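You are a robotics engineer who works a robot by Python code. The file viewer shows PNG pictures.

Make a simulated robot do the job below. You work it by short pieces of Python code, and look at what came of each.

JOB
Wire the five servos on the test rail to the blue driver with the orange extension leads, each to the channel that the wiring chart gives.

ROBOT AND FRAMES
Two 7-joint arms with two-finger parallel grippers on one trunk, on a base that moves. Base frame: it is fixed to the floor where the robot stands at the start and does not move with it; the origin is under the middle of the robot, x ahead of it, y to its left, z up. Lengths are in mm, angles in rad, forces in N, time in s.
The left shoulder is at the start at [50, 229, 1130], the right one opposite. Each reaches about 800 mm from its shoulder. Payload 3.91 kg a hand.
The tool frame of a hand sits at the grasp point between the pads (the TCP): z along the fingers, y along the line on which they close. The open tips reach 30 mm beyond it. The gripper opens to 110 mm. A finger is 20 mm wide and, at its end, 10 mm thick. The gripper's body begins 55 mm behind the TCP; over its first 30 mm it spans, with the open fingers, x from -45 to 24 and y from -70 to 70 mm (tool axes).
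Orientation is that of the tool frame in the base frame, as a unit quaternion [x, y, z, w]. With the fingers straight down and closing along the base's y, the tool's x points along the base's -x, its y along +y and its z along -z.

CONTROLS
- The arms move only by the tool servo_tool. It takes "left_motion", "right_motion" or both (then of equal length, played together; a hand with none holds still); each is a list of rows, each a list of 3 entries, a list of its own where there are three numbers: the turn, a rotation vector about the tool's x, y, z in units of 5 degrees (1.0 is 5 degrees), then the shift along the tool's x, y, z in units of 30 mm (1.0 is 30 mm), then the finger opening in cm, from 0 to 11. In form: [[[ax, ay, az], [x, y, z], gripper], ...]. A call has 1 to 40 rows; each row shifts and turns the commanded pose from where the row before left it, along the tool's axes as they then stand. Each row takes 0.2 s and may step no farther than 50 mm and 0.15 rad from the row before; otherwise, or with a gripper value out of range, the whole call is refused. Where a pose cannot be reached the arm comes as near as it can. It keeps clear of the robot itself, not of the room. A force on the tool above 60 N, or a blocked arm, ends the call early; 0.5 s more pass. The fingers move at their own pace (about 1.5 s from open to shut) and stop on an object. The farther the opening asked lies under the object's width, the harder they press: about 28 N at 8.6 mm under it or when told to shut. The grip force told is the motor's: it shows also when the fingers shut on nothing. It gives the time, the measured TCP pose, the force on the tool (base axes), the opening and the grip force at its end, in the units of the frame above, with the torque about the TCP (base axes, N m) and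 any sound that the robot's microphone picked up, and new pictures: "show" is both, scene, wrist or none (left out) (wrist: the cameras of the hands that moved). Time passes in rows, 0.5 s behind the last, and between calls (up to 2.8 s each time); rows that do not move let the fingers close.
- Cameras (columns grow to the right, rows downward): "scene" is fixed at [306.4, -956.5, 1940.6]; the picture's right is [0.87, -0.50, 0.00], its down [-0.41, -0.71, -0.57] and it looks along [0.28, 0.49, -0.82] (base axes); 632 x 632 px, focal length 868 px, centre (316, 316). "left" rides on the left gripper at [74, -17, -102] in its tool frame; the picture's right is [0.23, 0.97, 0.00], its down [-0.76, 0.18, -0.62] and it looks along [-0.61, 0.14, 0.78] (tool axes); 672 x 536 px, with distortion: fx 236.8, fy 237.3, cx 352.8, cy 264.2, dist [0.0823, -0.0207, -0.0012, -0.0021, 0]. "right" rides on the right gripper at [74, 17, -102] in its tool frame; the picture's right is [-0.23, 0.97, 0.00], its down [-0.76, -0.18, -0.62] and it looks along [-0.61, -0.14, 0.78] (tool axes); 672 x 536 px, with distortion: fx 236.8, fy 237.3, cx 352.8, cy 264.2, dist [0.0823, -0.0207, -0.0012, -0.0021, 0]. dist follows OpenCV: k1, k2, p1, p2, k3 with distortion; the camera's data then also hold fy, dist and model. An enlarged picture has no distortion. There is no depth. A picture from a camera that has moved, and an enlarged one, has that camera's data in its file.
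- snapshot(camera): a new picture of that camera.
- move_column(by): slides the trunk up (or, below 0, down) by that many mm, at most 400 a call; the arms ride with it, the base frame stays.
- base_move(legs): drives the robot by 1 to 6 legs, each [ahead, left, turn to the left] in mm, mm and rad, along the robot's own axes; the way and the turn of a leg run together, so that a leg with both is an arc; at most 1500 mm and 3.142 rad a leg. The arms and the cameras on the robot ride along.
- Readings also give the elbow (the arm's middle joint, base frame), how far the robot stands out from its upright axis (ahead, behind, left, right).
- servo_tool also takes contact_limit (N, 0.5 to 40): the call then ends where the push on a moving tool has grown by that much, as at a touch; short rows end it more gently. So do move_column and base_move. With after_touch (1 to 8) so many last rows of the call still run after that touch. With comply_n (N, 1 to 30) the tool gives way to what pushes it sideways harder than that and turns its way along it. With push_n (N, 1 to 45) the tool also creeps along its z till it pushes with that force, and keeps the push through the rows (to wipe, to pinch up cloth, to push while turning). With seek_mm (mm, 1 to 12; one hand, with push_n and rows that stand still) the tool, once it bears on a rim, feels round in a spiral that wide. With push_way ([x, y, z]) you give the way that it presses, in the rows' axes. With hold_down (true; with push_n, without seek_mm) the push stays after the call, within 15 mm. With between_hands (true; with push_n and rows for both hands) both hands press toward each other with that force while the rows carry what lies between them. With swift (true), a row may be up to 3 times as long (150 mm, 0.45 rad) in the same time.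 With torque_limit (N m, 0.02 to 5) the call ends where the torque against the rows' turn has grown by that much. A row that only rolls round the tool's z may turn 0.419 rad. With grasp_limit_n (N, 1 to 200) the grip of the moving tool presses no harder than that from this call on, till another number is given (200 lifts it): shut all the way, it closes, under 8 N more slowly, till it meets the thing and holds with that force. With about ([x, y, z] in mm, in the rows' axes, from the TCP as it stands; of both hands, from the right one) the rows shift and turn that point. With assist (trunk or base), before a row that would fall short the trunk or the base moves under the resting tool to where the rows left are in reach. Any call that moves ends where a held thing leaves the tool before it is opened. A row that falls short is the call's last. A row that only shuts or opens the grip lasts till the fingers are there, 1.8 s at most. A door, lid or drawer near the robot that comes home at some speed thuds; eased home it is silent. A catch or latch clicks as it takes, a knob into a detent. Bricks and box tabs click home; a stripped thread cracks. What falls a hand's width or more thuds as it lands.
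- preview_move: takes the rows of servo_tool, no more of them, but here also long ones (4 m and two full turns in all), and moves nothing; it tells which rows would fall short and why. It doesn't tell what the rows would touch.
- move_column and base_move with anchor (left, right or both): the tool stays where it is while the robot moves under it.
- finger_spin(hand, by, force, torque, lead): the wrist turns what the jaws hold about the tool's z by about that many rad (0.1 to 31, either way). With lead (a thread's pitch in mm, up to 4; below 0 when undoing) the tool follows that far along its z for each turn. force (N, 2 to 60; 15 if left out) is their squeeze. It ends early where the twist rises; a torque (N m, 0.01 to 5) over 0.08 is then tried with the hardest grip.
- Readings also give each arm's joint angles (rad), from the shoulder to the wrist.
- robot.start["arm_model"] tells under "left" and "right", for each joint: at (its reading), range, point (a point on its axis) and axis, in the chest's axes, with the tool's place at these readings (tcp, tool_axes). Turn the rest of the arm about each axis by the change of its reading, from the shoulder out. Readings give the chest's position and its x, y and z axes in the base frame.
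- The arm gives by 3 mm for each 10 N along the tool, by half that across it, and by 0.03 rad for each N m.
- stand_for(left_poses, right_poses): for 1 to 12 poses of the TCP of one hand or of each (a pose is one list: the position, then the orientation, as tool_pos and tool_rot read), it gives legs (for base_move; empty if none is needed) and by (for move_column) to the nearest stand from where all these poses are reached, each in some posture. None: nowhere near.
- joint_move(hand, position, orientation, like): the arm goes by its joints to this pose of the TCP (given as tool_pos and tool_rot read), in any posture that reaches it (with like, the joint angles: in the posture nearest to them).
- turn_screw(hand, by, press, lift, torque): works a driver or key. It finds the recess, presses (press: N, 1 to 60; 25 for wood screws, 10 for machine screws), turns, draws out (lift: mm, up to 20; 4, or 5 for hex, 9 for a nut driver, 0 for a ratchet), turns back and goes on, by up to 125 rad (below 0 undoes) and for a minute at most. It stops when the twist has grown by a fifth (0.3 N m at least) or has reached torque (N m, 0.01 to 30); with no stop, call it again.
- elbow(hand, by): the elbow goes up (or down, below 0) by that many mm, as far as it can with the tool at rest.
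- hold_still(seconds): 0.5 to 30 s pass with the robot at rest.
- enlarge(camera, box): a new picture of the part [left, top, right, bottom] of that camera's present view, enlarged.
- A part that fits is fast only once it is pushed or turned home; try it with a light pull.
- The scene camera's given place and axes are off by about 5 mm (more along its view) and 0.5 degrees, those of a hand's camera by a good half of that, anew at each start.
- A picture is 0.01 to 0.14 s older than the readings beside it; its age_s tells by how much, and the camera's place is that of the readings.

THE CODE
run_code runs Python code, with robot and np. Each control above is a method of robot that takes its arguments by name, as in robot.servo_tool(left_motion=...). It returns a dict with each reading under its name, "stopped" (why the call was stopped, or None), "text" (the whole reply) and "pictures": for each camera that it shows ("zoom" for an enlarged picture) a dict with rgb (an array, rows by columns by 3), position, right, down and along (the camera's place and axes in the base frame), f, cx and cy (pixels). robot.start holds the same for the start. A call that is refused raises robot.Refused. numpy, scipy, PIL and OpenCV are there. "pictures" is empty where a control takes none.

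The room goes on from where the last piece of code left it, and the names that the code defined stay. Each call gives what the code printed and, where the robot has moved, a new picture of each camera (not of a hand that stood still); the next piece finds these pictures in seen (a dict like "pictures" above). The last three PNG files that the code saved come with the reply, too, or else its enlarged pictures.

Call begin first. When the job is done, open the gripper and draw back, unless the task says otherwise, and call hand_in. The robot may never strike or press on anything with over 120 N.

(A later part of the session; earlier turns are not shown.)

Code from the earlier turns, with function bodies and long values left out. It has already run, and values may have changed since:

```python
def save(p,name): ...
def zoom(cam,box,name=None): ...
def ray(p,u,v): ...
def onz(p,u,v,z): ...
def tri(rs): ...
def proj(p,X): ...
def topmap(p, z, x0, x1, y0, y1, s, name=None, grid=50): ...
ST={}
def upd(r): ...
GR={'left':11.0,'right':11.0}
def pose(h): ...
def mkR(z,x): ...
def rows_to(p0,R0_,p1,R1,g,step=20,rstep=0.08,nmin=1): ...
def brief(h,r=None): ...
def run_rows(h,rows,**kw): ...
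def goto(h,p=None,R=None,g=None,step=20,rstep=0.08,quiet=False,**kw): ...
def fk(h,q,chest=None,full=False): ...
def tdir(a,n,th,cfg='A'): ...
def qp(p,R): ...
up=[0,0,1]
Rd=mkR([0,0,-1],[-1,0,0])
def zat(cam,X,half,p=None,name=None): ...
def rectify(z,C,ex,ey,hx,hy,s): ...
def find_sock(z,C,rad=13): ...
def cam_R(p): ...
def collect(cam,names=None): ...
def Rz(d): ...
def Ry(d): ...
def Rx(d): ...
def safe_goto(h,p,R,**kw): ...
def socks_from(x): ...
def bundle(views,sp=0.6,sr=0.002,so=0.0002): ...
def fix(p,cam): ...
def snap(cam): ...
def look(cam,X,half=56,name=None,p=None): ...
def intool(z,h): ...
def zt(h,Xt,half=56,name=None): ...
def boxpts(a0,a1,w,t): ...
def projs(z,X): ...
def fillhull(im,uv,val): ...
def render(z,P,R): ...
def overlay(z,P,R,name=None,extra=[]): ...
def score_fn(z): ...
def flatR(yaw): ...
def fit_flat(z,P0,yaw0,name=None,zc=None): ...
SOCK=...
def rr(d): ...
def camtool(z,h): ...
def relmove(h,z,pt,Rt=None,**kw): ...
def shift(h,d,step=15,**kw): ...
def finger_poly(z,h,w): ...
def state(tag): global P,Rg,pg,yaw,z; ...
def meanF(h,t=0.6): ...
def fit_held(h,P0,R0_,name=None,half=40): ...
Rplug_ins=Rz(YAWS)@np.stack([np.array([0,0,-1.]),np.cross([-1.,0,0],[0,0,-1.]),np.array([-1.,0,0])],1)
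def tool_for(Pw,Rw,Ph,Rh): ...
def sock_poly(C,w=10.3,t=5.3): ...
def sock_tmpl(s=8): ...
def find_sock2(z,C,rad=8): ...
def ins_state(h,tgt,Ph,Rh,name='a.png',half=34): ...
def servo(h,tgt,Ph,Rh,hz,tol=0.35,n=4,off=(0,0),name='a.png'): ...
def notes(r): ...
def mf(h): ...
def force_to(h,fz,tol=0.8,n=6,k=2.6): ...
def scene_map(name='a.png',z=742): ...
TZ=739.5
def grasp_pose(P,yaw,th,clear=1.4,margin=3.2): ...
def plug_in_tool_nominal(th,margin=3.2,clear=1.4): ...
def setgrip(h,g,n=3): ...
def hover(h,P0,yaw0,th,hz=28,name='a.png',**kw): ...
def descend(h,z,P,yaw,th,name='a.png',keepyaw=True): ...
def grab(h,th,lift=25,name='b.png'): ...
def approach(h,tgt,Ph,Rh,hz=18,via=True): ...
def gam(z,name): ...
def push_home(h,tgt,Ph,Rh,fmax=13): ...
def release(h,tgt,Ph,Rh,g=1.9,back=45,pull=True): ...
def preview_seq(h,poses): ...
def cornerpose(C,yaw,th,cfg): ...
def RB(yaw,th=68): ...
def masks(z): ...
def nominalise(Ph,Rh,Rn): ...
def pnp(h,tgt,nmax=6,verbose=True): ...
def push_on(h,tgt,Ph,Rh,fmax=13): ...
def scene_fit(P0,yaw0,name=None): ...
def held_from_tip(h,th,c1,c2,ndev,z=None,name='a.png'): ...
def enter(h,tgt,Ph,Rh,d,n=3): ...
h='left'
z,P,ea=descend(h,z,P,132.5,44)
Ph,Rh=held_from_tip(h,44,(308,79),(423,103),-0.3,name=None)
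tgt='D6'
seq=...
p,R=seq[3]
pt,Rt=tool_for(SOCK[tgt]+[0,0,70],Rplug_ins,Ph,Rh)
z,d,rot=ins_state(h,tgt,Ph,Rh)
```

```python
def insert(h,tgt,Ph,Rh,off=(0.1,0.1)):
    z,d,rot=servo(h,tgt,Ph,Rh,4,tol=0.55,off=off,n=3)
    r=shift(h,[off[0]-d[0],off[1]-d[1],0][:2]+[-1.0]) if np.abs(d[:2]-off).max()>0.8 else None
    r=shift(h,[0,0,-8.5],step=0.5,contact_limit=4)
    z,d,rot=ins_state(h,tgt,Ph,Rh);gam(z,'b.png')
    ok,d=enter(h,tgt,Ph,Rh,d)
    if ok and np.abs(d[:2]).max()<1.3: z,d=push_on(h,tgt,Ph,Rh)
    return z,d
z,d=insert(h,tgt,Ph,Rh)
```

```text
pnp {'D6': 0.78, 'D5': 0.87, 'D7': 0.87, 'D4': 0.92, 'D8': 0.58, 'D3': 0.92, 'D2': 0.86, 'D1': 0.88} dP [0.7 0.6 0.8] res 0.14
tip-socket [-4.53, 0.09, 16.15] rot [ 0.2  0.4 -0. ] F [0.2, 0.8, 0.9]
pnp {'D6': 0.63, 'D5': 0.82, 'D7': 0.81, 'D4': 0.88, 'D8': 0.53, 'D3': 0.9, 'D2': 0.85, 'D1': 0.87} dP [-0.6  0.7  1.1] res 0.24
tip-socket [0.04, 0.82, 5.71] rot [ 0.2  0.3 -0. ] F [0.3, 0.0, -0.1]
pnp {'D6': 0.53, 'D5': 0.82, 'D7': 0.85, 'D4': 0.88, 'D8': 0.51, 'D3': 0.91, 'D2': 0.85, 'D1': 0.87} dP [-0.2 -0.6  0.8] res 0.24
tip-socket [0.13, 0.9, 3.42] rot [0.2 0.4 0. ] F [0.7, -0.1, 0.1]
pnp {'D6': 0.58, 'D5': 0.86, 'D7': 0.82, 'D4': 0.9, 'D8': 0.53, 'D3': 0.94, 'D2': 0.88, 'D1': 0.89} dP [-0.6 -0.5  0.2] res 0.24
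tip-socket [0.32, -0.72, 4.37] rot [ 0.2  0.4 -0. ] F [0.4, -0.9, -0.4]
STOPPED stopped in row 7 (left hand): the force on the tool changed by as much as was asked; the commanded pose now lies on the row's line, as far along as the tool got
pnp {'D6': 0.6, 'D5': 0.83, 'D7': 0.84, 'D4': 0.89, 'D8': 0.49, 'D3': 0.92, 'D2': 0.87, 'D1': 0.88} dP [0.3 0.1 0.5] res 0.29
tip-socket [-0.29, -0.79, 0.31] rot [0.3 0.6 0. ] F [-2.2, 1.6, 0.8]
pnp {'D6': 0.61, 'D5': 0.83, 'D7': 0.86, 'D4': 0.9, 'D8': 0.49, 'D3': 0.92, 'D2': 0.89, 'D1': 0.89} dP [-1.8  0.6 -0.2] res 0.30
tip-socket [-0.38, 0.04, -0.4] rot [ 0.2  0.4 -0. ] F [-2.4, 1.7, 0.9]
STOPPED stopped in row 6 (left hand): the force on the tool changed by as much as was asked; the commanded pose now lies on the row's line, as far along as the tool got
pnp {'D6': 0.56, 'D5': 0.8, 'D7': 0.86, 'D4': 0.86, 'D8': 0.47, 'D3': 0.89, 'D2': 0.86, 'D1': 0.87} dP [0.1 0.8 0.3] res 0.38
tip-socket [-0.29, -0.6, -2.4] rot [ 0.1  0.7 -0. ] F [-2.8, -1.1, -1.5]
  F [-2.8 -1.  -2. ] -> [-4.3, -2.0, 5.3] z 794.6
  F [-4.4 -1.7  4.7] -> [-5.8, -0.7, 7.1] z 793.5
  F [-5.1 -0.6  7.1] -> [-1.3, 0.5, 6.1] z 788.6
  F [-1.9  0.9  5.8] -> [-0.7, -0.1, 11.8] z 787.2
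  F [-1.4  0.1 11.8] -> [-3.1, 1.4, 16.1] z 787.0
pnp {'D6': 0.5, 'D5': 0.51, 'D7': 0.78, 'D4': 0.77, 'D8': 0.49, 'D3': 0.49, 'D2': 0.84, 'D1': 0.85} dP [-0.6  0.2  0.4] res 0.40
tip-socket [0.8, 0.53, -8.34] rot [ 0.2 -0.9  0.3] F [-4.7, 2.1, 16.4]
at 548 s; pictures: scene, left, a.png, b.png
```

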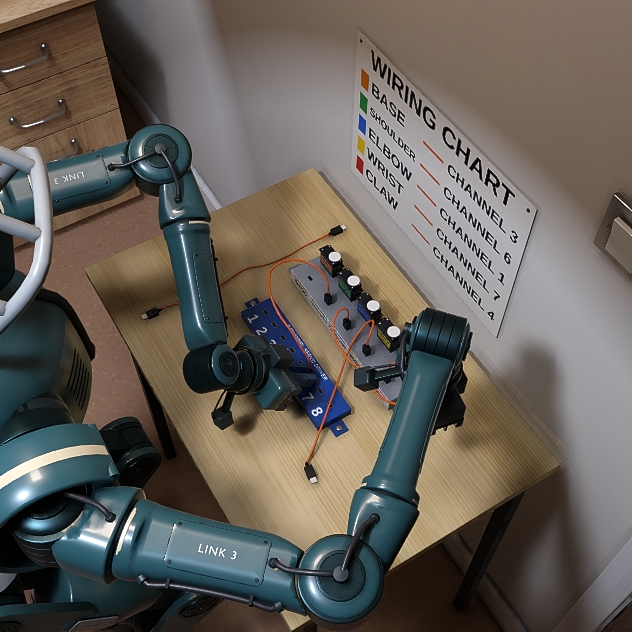

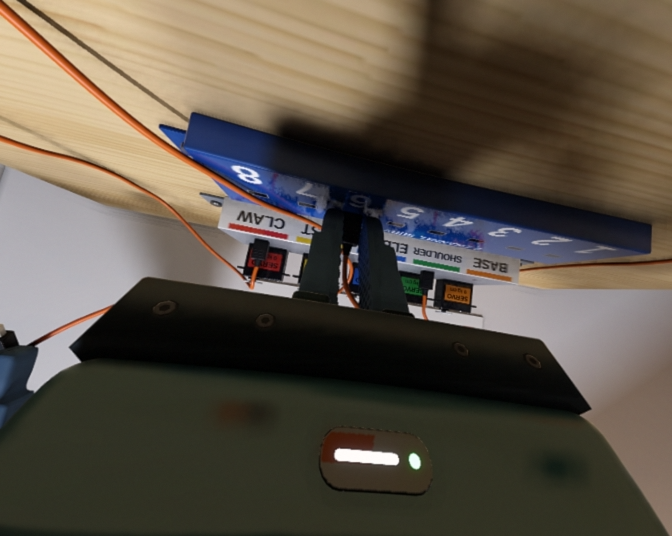

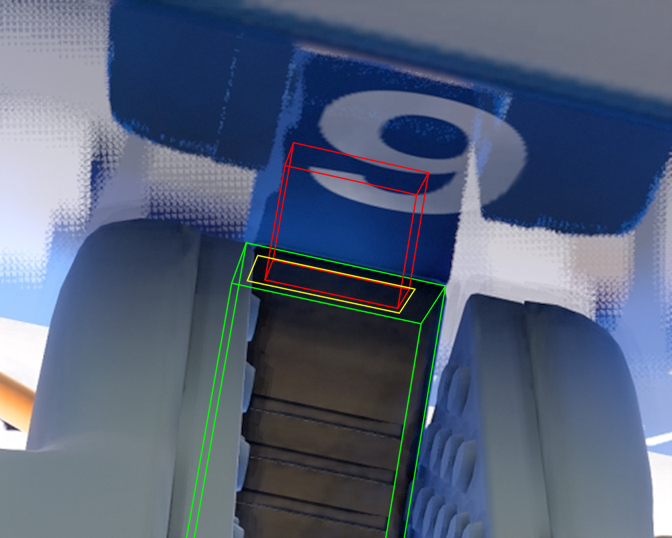

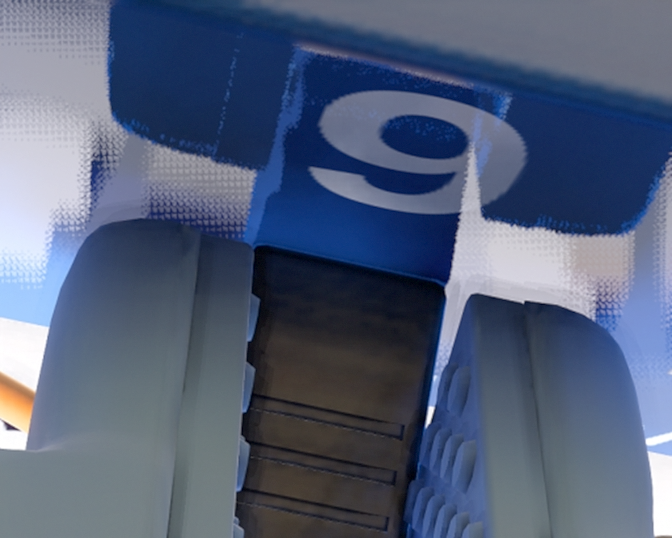

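```python
release(h,tgt,Ph,Rh)
pc,Rc=pose(h);shift(h,-Rc[:,2]*30,step=8);brief(h)
save(snap(h),'b.png')
GR[h]=2.1
seq=[([540,-250,900],Ry(-20)@Rd),([520,-80,920],Rd)]
preview_seq(h,seq)
for p,R in seq: safe_goto(h,p,R,quiet=True)
zoom('scene',[200,200,460,460],'c.png');
```

```text
F [-3.8  1.8 16.5]
  F [-2.2  1.1  9.6]
  F [-0.9  0.6  4.1]
  F [-0.1 -0.6 -2.7]
pnp {'D6': 0.46, 'D5': 0.59, 'D7': 0.82, 'D4': 0.8, 'D8': 0.42, 'D3': 0.58, 'D2': 0.86, 'D1': 0.87} dP [-1.4 -0.9  0.6] res 0.22
tip-socket [-0.48, -0.43, -7.81] rot [ 0.3  0.4 -0. ] F [0.4, 0.5, -3.0]
  F [-0.5 -0.5 -2.9]
  F [ 1.3 -1.1  3.8]
  F [ 0.3 -0.6  8.1]
  F [ 0.3 -0.4  8. ]
  F [ 1.2 -1.8  3.7]
  F [-1.1 -0.8  3.8]
  F [ 1.5 -2.3  1.2]
left pos [ 619.5 -346.3  787.9] z [0.691, 0.017, -0.723] x [-0.723, -0.01, -0.691] F [1.0, 0.1, -0.6] w 18.9 ff 0.1 stop None
left pos [ 587.9 -348.3  820.6] z [0.691, 0.017, -0.723] x [-0.723, -0.01, -0.691] F [-0.6, -0.2, 0.4] w 18.9 ff 0.1 stop None
left pos [ 568.9 -349.4  839.6] z [0.691, 0.017, -0.723] x [-0.723, -0.01, -0.691] F [-0.3, 0.4, 0.4] w 18.9 ff 0.0 stop None
[1, 3] every row is in reach
at 568 s; pictures: scene, left, a.png, b.png, c.png
```

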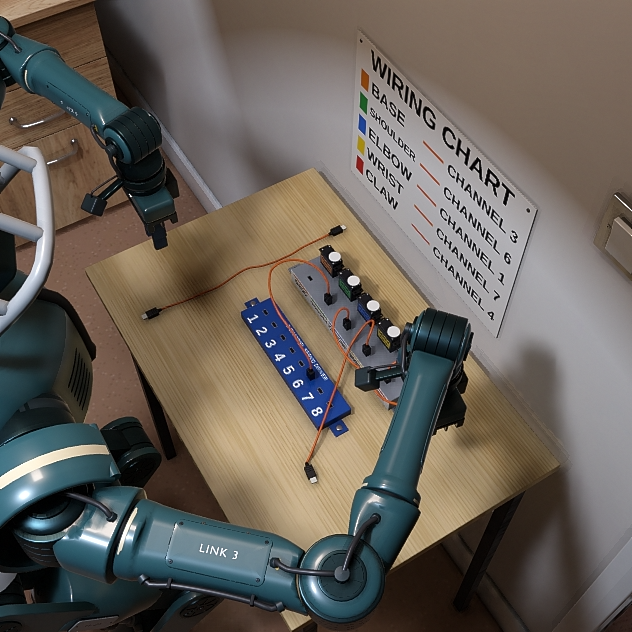

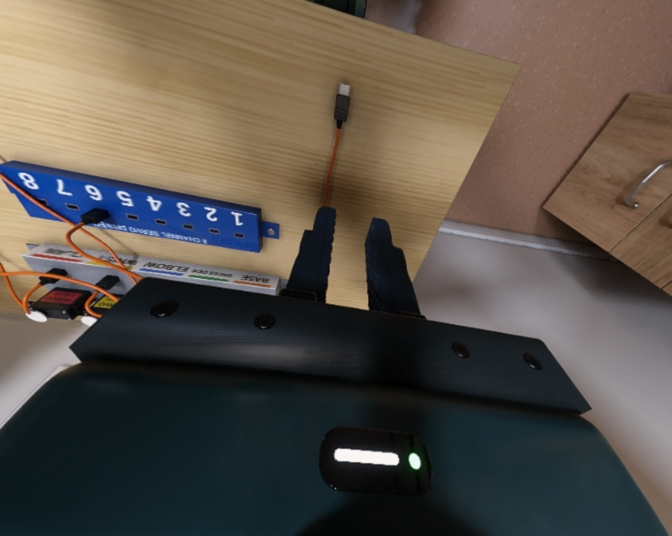

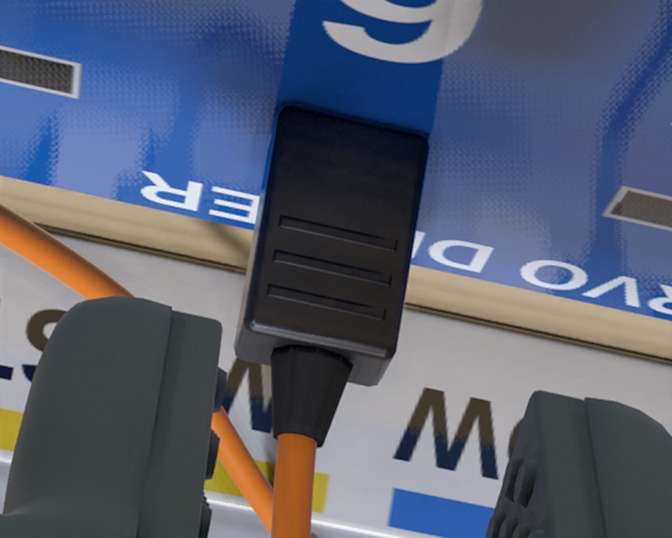

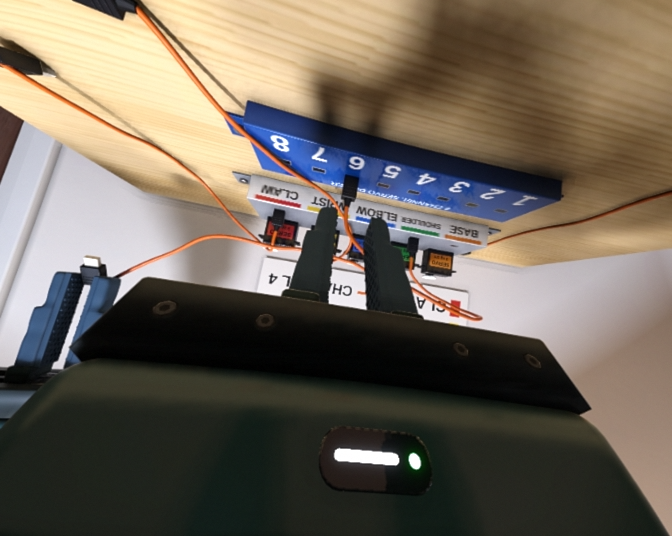

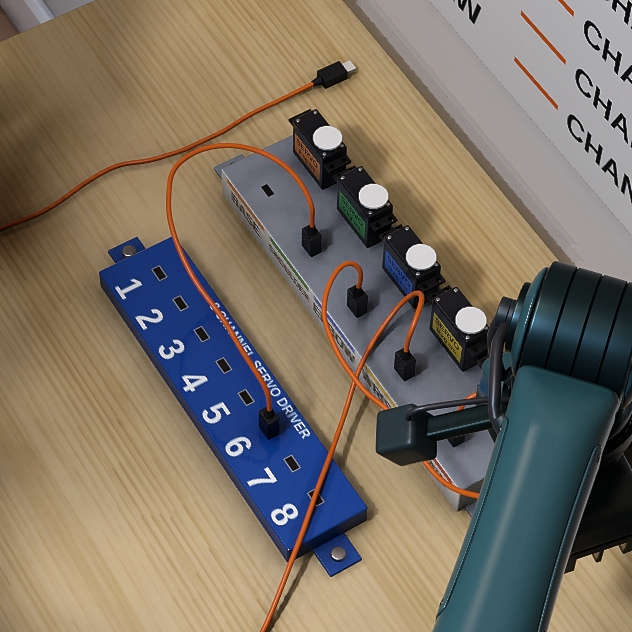

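```python
P,yaw=scene_fit([845,-98,TZ+4],0)
ps=snap('scene');zz=look('scene',[775,-165,795],25,'b.png')
print('flange',onz(zz,*proj(zz,[775,-157,798]),798))
g=grasp_pose(P,-20,40)
seq=[([620,-20,930],Rz(80)@Rd),([740,-20,900],tdir(Rz(-20)[:,0],up,60)),(g[0]+[0,10,60],g[1]),g]
preview_seq(h,seq)
for p,R in seq[:3]: safe_goto(h,p,R,quiet=True)
brief(h)
z=look(h,P,45);P,yaw=fit_flat(z,P,0,'a.png')
zoom('scene',[240,140,400,300],'c.png');
```

```text
plug [ 848.7 -100.9  743.5] yaw 0.3 q 0.60
flange [ 775. -157.  798.]
[3, 6, 7, 8] every row is in reach
left pos [817.6 -81.  827.6] z [0.719, -0.265, -0.643] x [0.603, -0.224, 0.766] F [0.0, 1.2, 0.1] w 21.0 ff 0.0 stop None
plug [852.  -98.8 743.5] yaw -0.2 q 0.79
at 578 s; pictures: scene, left, b.png, a.png, c.png
```

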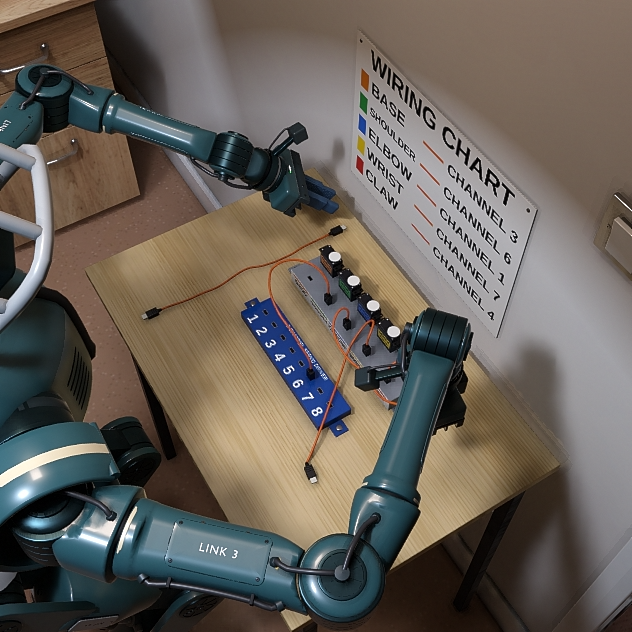

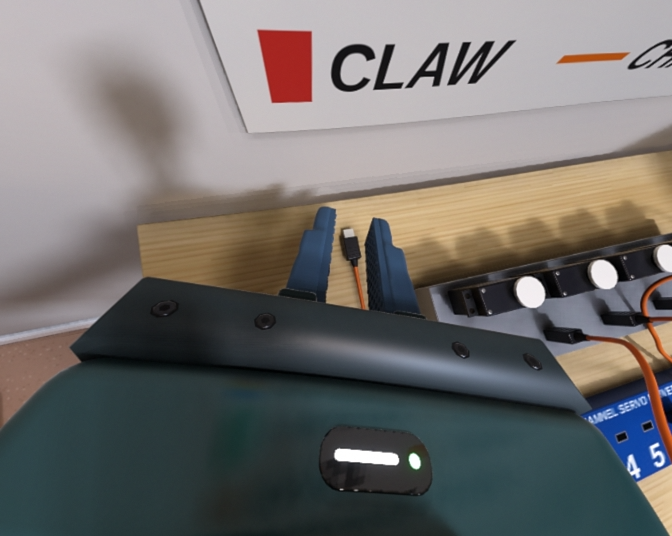

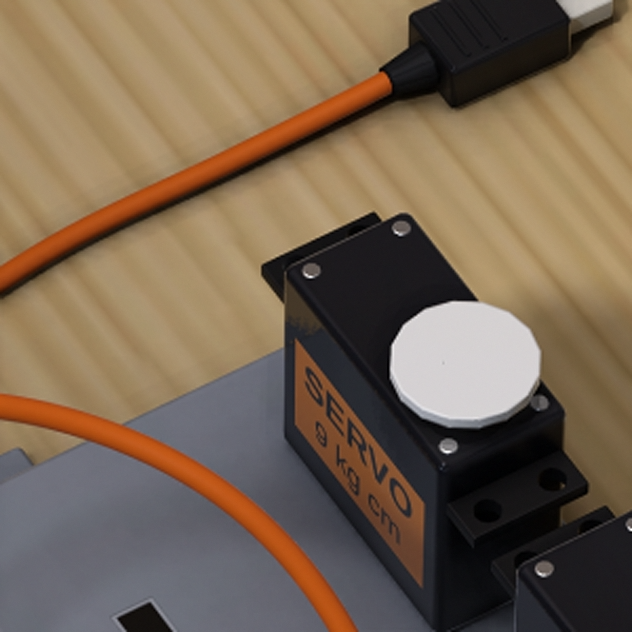

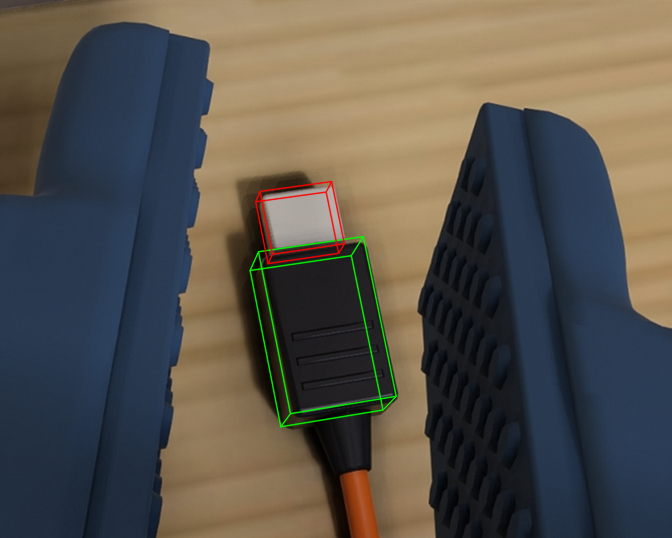

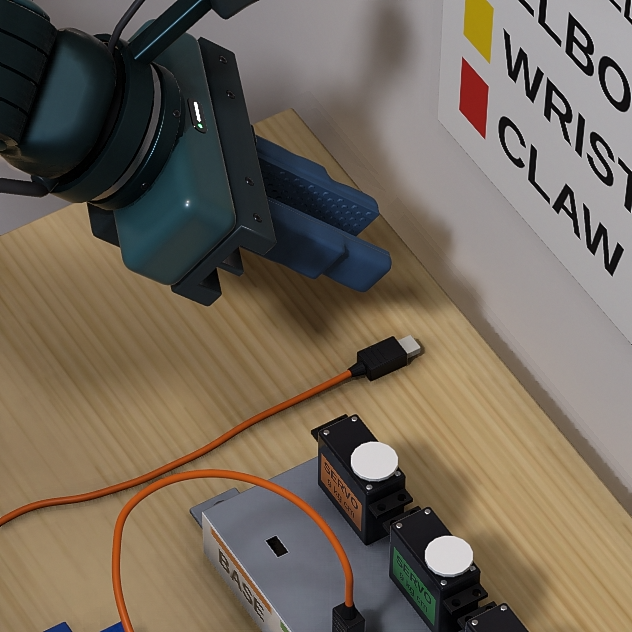

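```python
def descend2(h,z,P,yaw,yg,th,name='a.png'):
    def eff(P,yw): return P-14*Rz(yw)[:,0]+14*Rz(yg)[:,0]
    def meas(zc=None):
        z=look(h,P-6*Rz(yaw)[:,0],45);P_,yw=fit_flat(z,P,yaw,name,zc)
        pg,Rg=grasp_pose(eff(P_,yw),yg,th);pc,Rc=camtool(z,h);ea=Rz(yg).T@(pg-pc)
        print('  e(a,w,z)',ea);return z,P_,pg,Rg,ea
    pg,Rg=grasp_pose(eff(P,yaw),yg,th);r=relmove(h,z,pg+[0,0,12],Rg,step=4,contact_limit=3)
    if r['stopped']: return z,P,np.array([9,9,9])
    for i in range(2):
        z,P,pg,Rg,ea=meas()
        if np.abs(ea[:2]).max()<1.0:break
        relmove(h,z,pg+[0,0,11],Rg,step=3)
    relmove(h,z,pg+[0,0,4.5],Rg,step=2,contact_limit=3)
    for i in range(3):
        r=shift(h,[0,0,-9 if i==0 else -4.5],step=0.5,contact_limit=3)
        z=snap(h);pc,Rc=camtool(z,h);corner=pc+Rc@np.array([-10,0,30]);print('  corner z',corner[2],'F',ST[h+'_force'])
        z,P,pg,Rg,ea=meas(corner[2]-1.3+4)
        if abs(ea[0])<1.0 and abs(ea[1])<2.0:break
        relmove(h,z,np.r_[pg[:2],pc[2]+2],Rg,step=2)
    return z,P,ea
setgrip(h,2.5,2)
z,P,ea=descend2(h,z,P,0,-20,40)
if abs(ea[0])<1.3 and abs(ea[1])<2.5:
    f=mf(h)
    if f[2]>1.2: shift(h,[0,0,min(1.5,f[2]/3)])
    for gg in(2.1,1.7,1.35): setgrip(h,gg,2)
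    Ph,Rh,Rn=grab(h,40,lift=20)
```

```text
plug [851.2 -98.2 743.5] yaw 0.3 q 0.79
  e(a,w,z) [ 0.1  0.  -9.9]
STOPPED stopped in row 13 (left hand): the force on the tool changed by as much as was asked; the commanded pose now lies on the row's line, as far along as the tool got
  corner z 740.1564661215232 F [-0.2, -1.0, 1.6]
plug [851.9 -98.4 742.9] yaw 0.6 q 0.77
  e(a,w,z) [-0.4 -0.   0.1]
left pos [819.2 -93.9 767.7] z [0.72, -0.262, -0.642] x [0.605, -0.217, 0.766] F [-0.2, -0.8, -0.1] w 11.7 ff 24.0 stop None
left pos [820.1 -93.8 784.7] z [0.719, -0.265, -0.642] x [0.604, -0.218, 0.766] F [0.0, 0.5, 0.9] w 11.7 ff 24.0 stop None
held dev a,w,n,pitch,yaw [ 1.4 -0.1 -0.1  1.6  0. ] P [ 3.1  0.1 41.8]
at 591 s; pictures: scene, left, a.png, b.png
```

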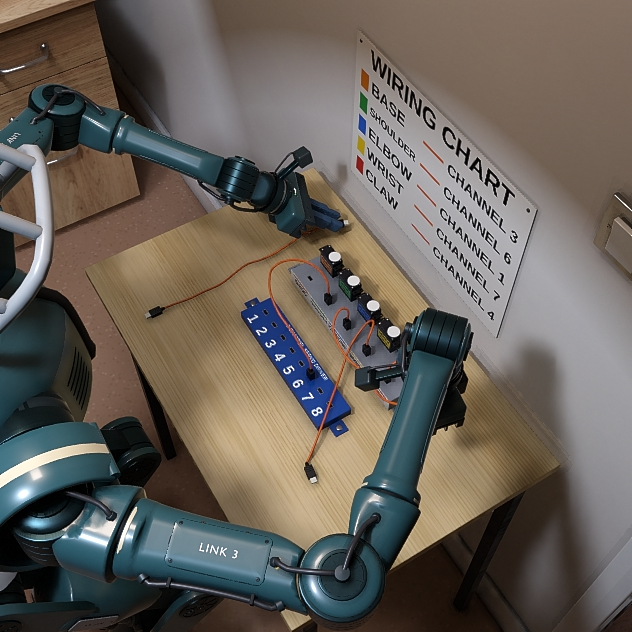

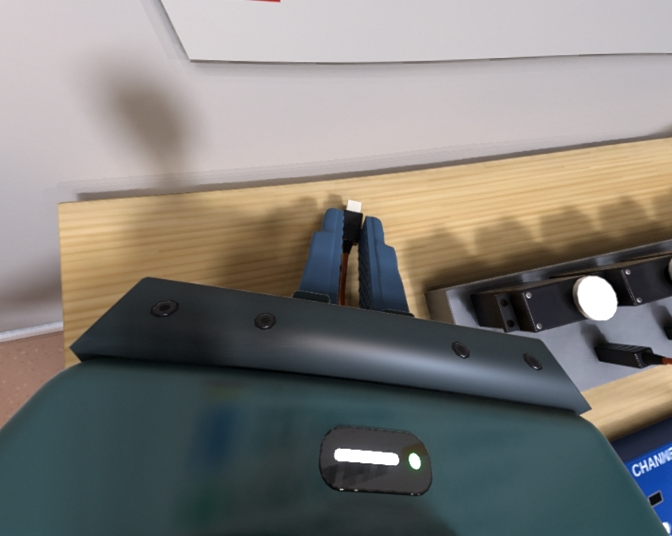

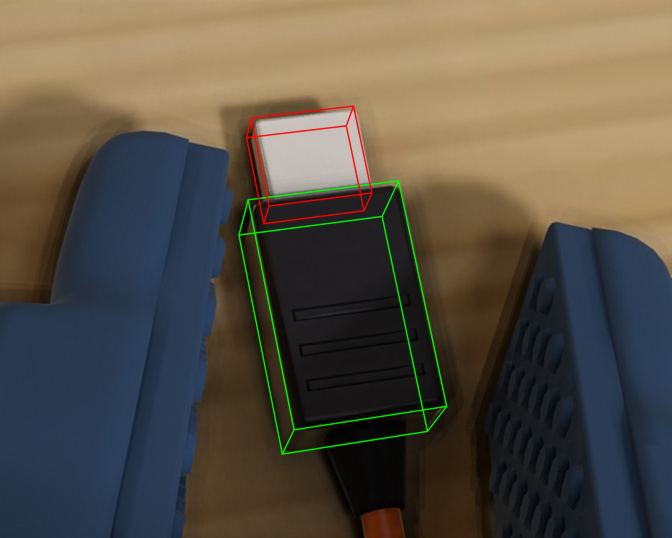

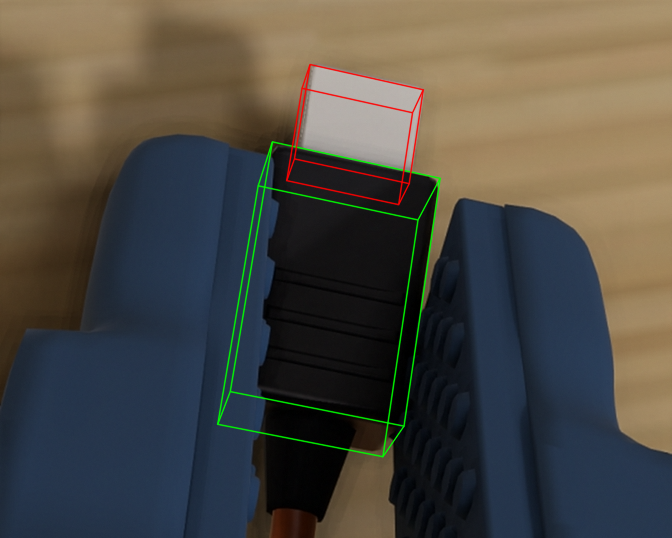

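```python
Ph,Rh=held_from_tip(h,40,(310,65),(423,89),-0.3,name=None)
tgt='R1'
def RA(yaw,th): return tdir(Rz(yaw)[:,0],up,th)
seq=[([760,-50,850],RA(-20,50)),([700,-40,880],RA(-60,85)),([700,-50,880],RA(-130,95)),([700,-60,880],RA(-179,105)),tool_for([730,-110,830],Rplug_ins,Ph,Rh),tool_for(SOCK[tgt]+[0,0,35],Rplug_ins,Ph,Rh)]
preview_seq(h,seq)
for p,R in seq[:4]: goto(h,p,R,step=8,rstep=0.06,quiet=True)
brief(h);zoom('scene',[100,120,420,440],'b.png')
for p,R in seq[4:]:
    r=goto(h,p,R,step=5,rstep=0.04,contact_limit=3,quiet=True);brief(h)
    if r['stopped']:break
z,d,rot=ins_state(h,tgt,Ph,Rh)
```

```text
dev a,w,n [ 1.4 -0.1 -0.3]
[1, 3, 6, 8, 9, 10] every row is in reach
left pos [700.4 -61.8 879.7] z [0.262, 0.006, -0.965] x [-0.965, -0.015, -0.262] F [-0.7, -0.3, -0.4] w 11.7 ff 24.0 stop None
left pos [ 706.  -109.1  862.6] z [0.638, 0.014, -0.77] x [-0.77, -0.016, -0.638] F [0.2, -0.1, 0.0] w 11.7 ff 23.9 stop None
left pos [ 711.7 -187.8  839.2] z [0.641, 0.012, -0.767] x [-0.767, -0.021, -0.641] F [0.6, -0.1, 0.7] w 11.7 ff 24.4 stop None
pnp {'R1': 0.87} dP [0.7 1.1 1.8] res 0.04
tip-socket [-0.06, -0.17, 27.01] rot [-0.3  0.1  0. ] F [0.6, -0.1, 0.7]
at 613 s; pictures: scene, left, b.png, a.png
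```

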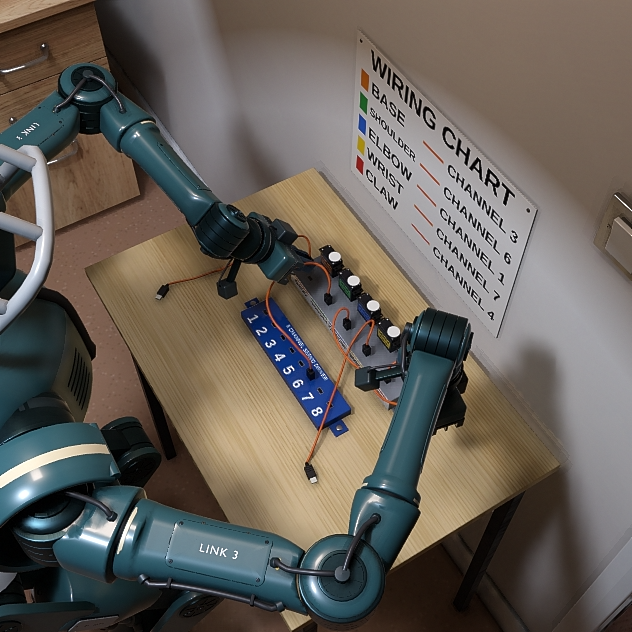

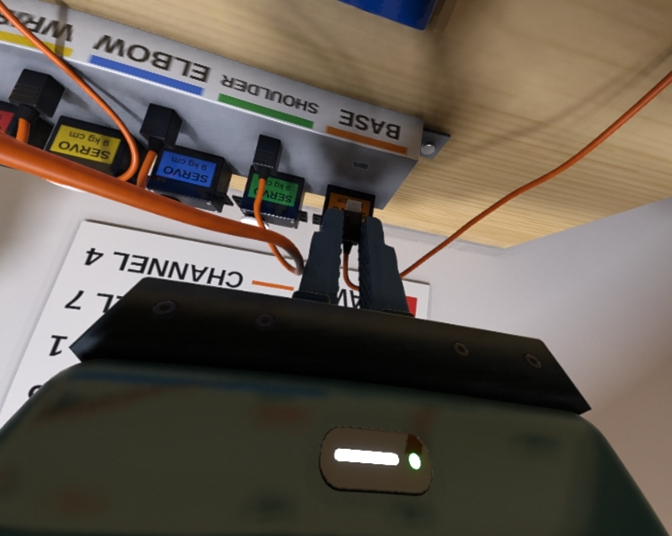

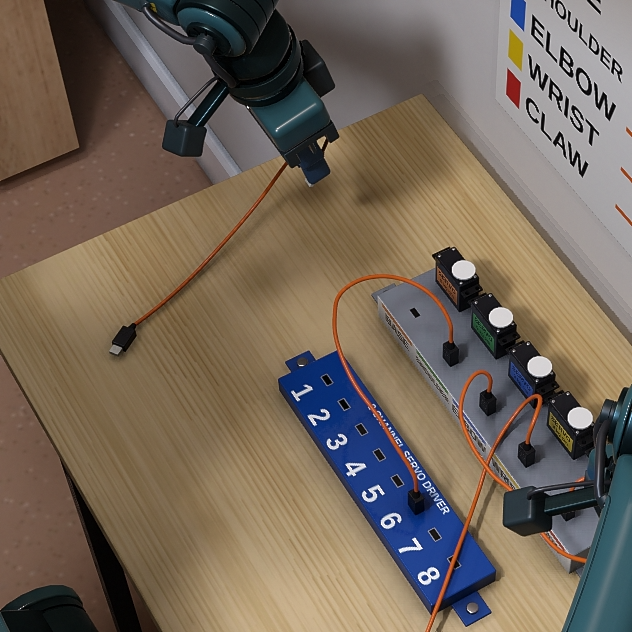

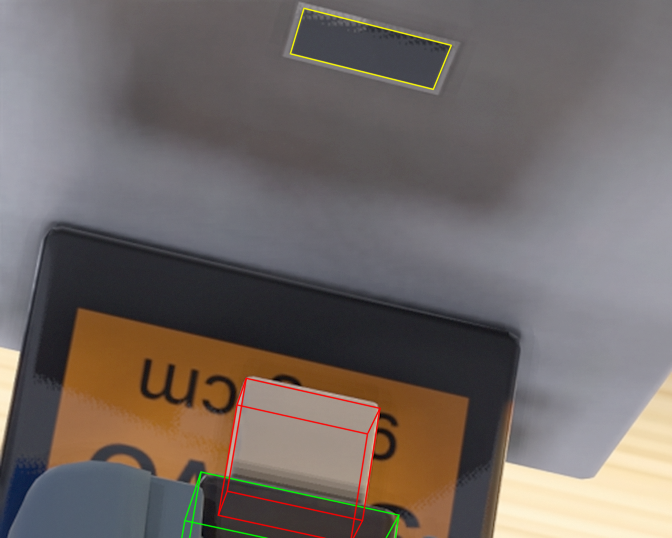

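```python
z,d,rot=servo(h,tgt,Ph,Rh,6,tol=0.6,off=(0.1,0.1),n=3)
r=shift(h,[0,0,-10.5],step=0.5,contact_limit=4)
z,d,rot=ins_state(h,tgt,Ph,Rh);gam(z,'b.png')
```

```text
pnp {'R1': 0.87} dP [0.7 1.2 1.8] res 0.04
tip-socket [-0.06, -0.17, 27.01] rot [-0.3  0.1  0. ] F [0.6, -0.1, 0.7]
pnp {'R1': 0.8} dP [0. 0. 0.] res -1.00
tip-socket [-1.24, -2.37, 4.69] rot [-0.3 -0.  -0.1] F [0.6, -0.6, -0.5]
pnp {'R1': 0.9} dP [-0.   0.3 -0. ] res 0.01
tip-socket [-0.99, 1.72, 7.24] rot [-0.2  0.  -0.1] F [0.2, 0.0, 0.6]
pnp {'R1': 0.75} dP [0. 0. 0.] res -1.00
tip-socket [0.81, 1.0, 3.51] rot [-0.3  0.1  0. ] F [-0.1, 0.8, -0.2]
STOPPED stopped in row 21 (left hand): the force on the tool changed by as much as was asked; the commanded pose now lies on the row's line, as far along as the tool got
pnp {'R1': 0.59} dP [0. 0. 0.] res -1.00
tip-socket [1.25, 0.4, -3.34] rot [-0.4 -0.2 -0.1] F [-0.1, -1.1, -1.3]
at 620 s; pictures: scene, left, a.png, b.png
```

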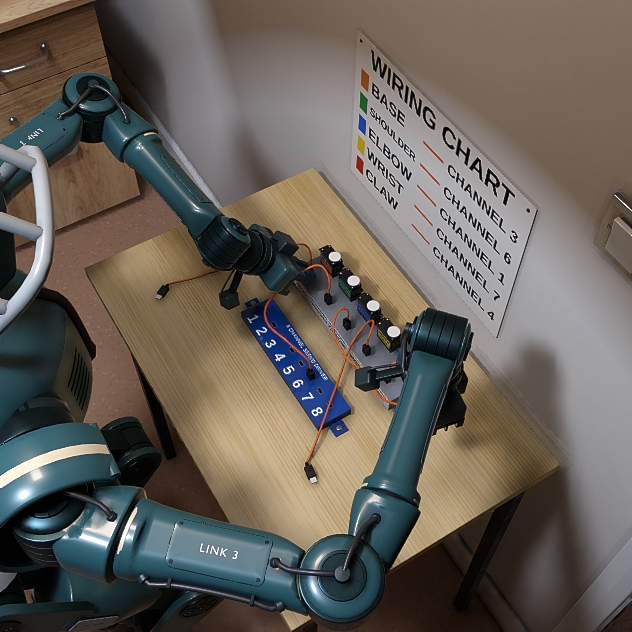

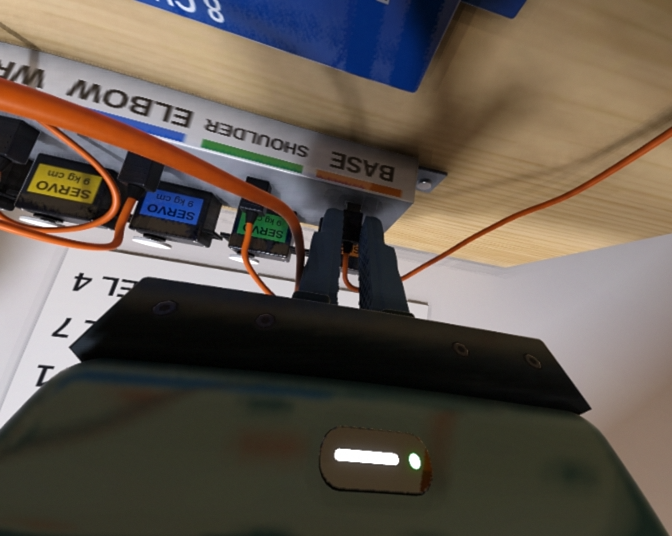

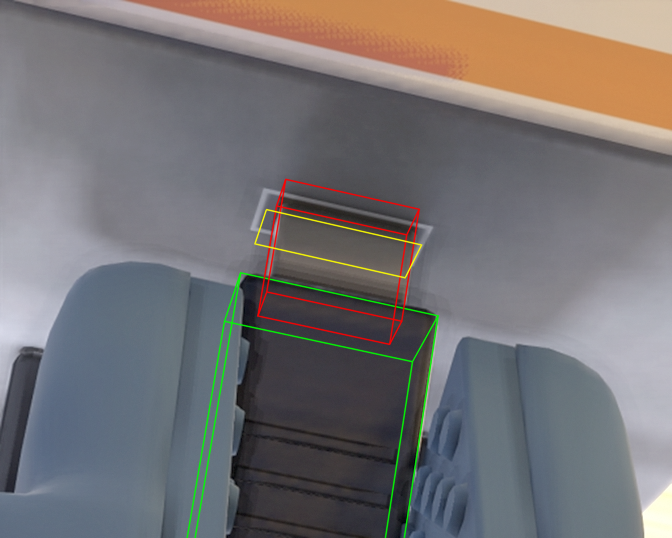

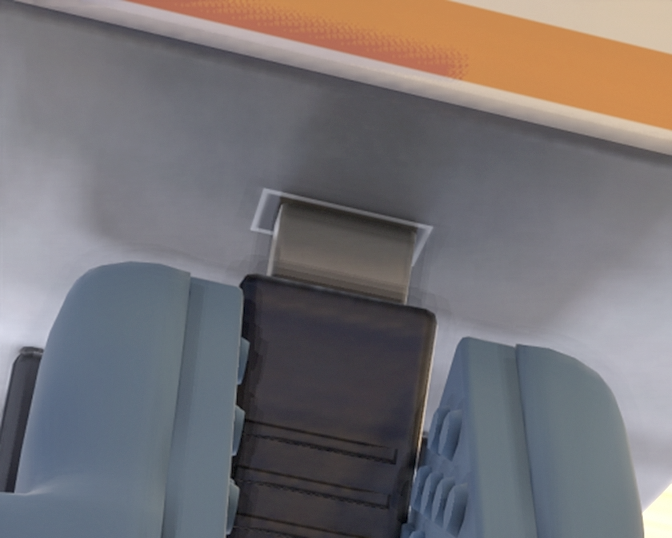

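```python
z,d=push_on(h,tgt,Ph,Rh)
```

```text
F [ 0.3 -0.6 -0.6] -> [-0.8, -1.1, 4.3] z 810.2
  F [-0.5 -0.9  3.7] -> [-0.5, 0.2, 7.0] z 807.7
  F [-1.2 -0.3  7.1] -> [-1.2, -0.5, 6.1] z 805.5
  F [-0.7 -0.   5.9] -> [-1.9, 0.0, 8.9] z 803.2
  F [-2.   0.8  8.8] -> [-1.0, -0.8, 12.2] z 802.9
  F [-0.8 -1.  11.8] -> [1.4, 0.0, 15.2] z 802.8
pnp {'R1': 0.49} dP [0. 0. 0.] res -1.00
tip-socket [0.99, 0.7, -8.67] rot [-0.1 -1.4 -0.1] F [0.7, -0.5, 14.4]
at 633 s; pictures: scene, left, a.png, b.png
```

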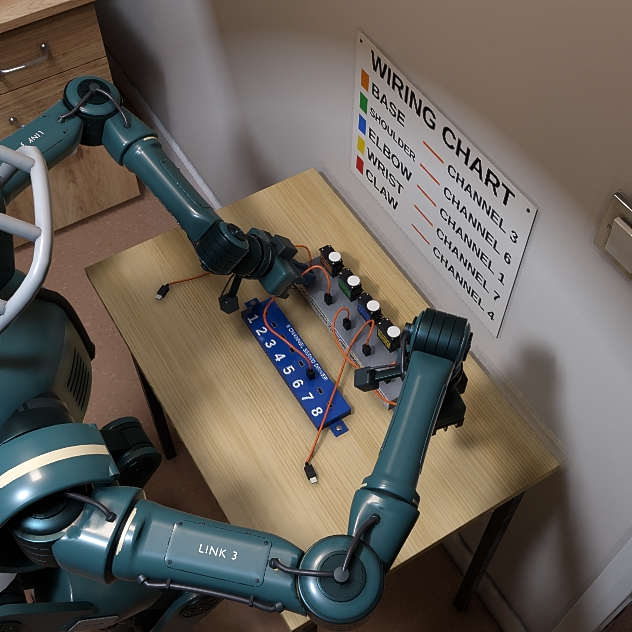

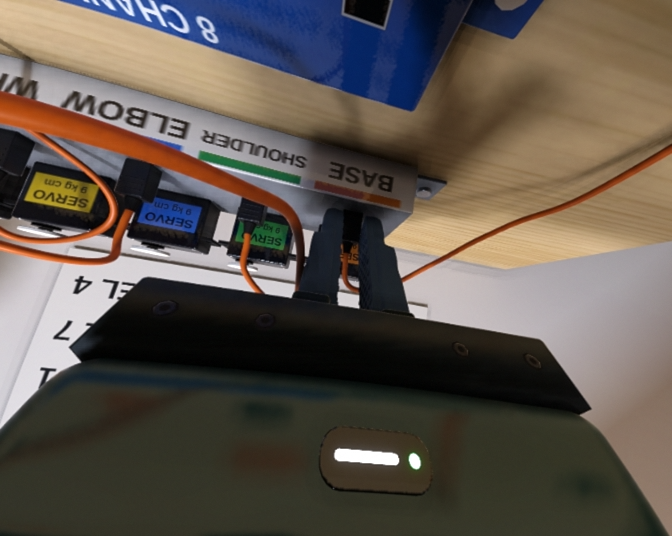

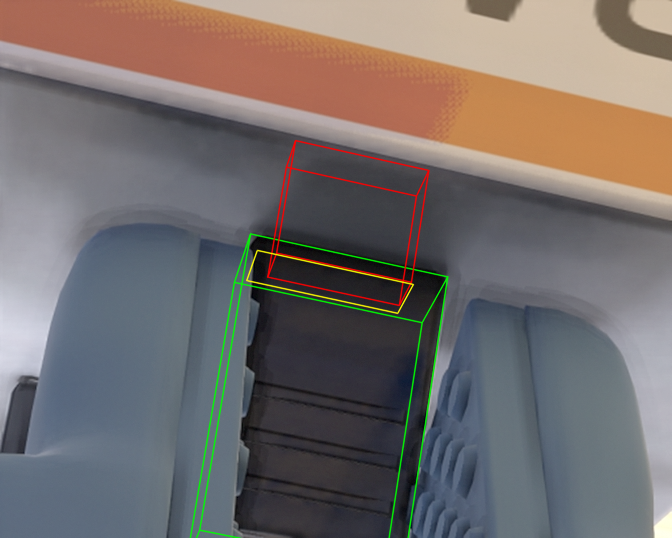

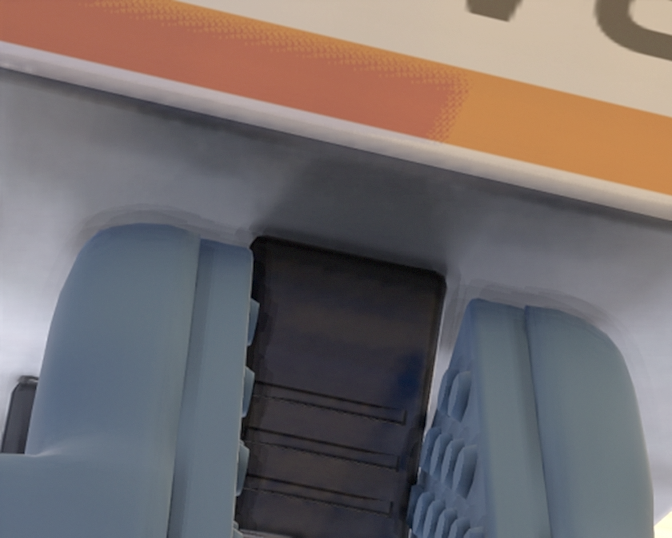

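```python
release(h,tgt,Ph,Rh)
pc,Rc=pose(h);shift(h,-Rc[:,2]*60+[0,10,15],step=6,contact_limit=3);brief(h)
GR[h]=2.1
safe_goto(h,[560,-40,950],Rd,quiet=True)
P,yaw=scene_fit([510,-75,TZ+4],200,'b.png')
zoom('scene',[120,180,420,480],'c.png');
```

```text
F [ 0.3 -0.8 14.7]
  F [ 0.8  0.9 10.4]
  F [ 1.4 -0.2  4.9]
  F [ 2.6 -0.8  1.3]
  F [ 3.  -2.1 -1.9]
pnp {'R1': 0.49} dP [0. 0. 0.] res -1.00
tip-socket [0.64, 0.67, -8.76] rot [-0.2 -0.2 -0.2] F [2.6, -2.0, -1.8]
  F [ 3.1 -2.1 -1.6]
  F [ 2.  -1.7  2.1]
  F [-0.1 -0.6  9.2]
  F [ 0.4 -0.3  8.7]
  F [ 1.  -2.8  3.1]
left pos [ 713.4 -185.2  803.3] z [0.649, 0.006, -0.76] x [-0.76, -0.017, -0.649] F [-0.2, 0.3, 1.4] w 18.8 ff 0.2 stop None
left pos [ 683.6 -184.8  836.8] z [0.642, 0.016, -0.766] x [-0.766, -0.02, -0.643] F [-0.2, -0.2, 0.1] w 19.0 ff 0.1 stop None
left pos [ 648.1 -176.8  896.5] z [0.642, 0.016, -0.766] x [-0.766, -0.02, -0.643] F [-0.3, 0.1, 0.6] w 19.0 ff 0.0 stop None
plug [503.4 -74.8 743.5] yaw 215.6 q 0.63
at 653 s; pictures: scene, left, a.png, b.png, c.png
```

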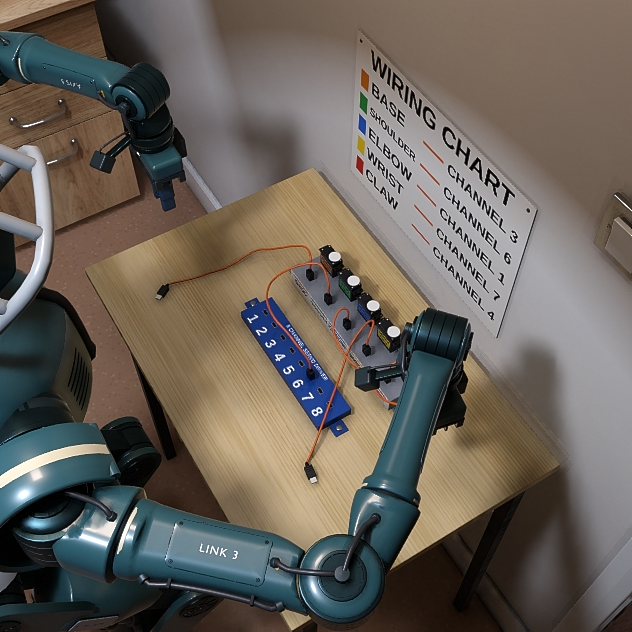

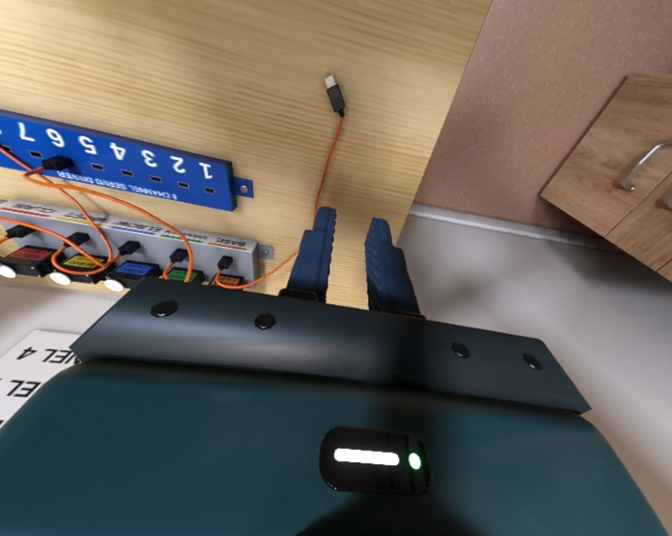

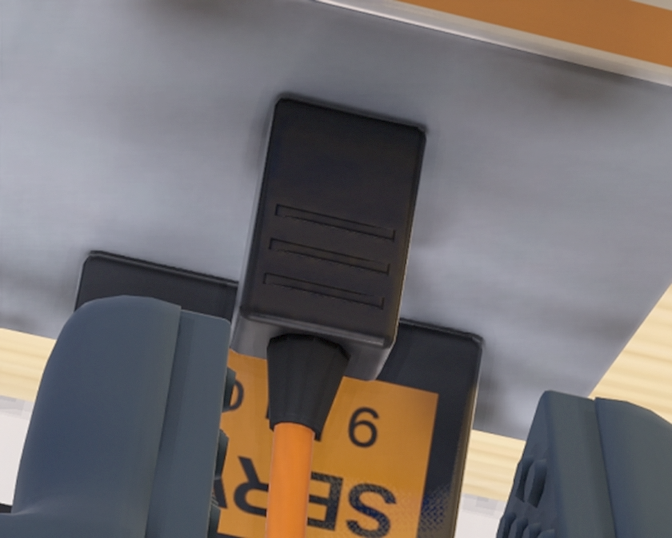

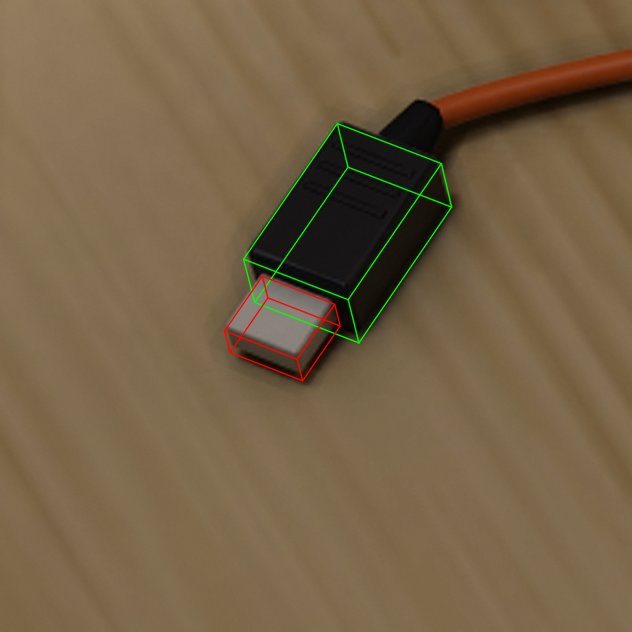

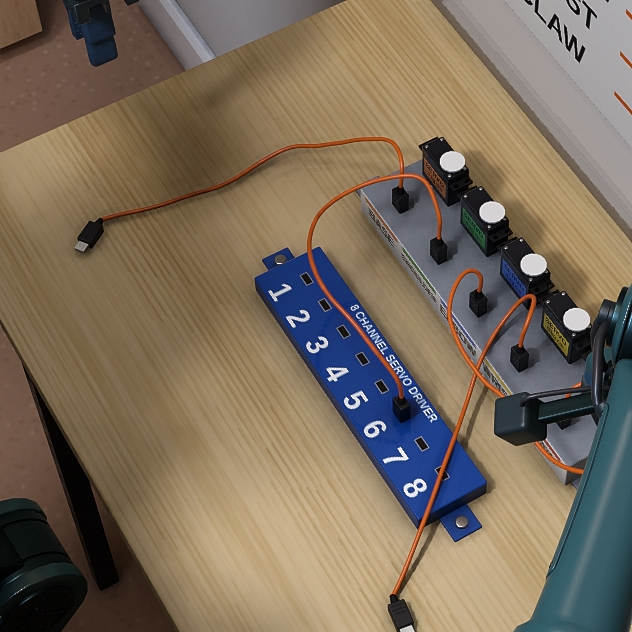

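```python
def orange(rgb):
    a=rgb.astype(np.float32);return (a[...,0]>1.55*a[...,1])&(a[...,1]>1.15*a[...,2])&(a[...,0]>90)
def cable3d(pa,pts,zs,zmin=738,zmax=1000):
    m=orange(zs['rgb'])
    for u,v in pts:
        o,d=ray(pa,u,v);t=np.arange(60,600,0.7);X=o+t[:,None]*d;uv=np.round(projs(zs,X)).astype(int)
        ok=(uv.min(1)>=0)&(uv[:,0]<m.shape[1])&(uv[:,1]<m.shape[0])&(X[:,2]>zmin)&(X[:,2]<zmax)
        hit=np.zeros(len(t),bool);hit[ok]=m[uv[ok,1],uv[ok,0]]
        idx=np.where(hit)[0];gr=np.split(idx,np.where(np.diff(idx)>3)[0]+1) if len(idx) else []
        print((u,v),[np.round(X[g_].mean(0)).astype(int).tolist() for g_ in gr])
zs=fix(zoom('scene',[220,220,420,420]),'scene');pl=snap('left')
cable3d(pl,[(28,176),(60,186),(100,192),(130,202),(155,216),(178,236),(190,258),(188,278)],zs)
```

```text
(28, 176) [[641, -340, 807], [667, -387, 767]]
(60, 186) [[573, -200, 914], [628, -289, 832], [680, -373, 754]]
(100, 192) [[579, -192, 903], [626, -259, 832]]
(130, 202) [[588, -185, 894], [630, -236, 832]]
(155, 216) [[602, -179, 885], [639, -218, 834]]
(178, 236) [[621, -171, 879], [658, -202, 834], [735, -266, 739]]
(190, 258) [[645, -167, 878], [686, -196, 834], [696, -203, 823]]
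(188, 278) [[675, -176, 874], [716, -201, 837], [724, -207, 829], [746, -221, 809]]
at 653 s; pictures: 1401_zoom.png
```

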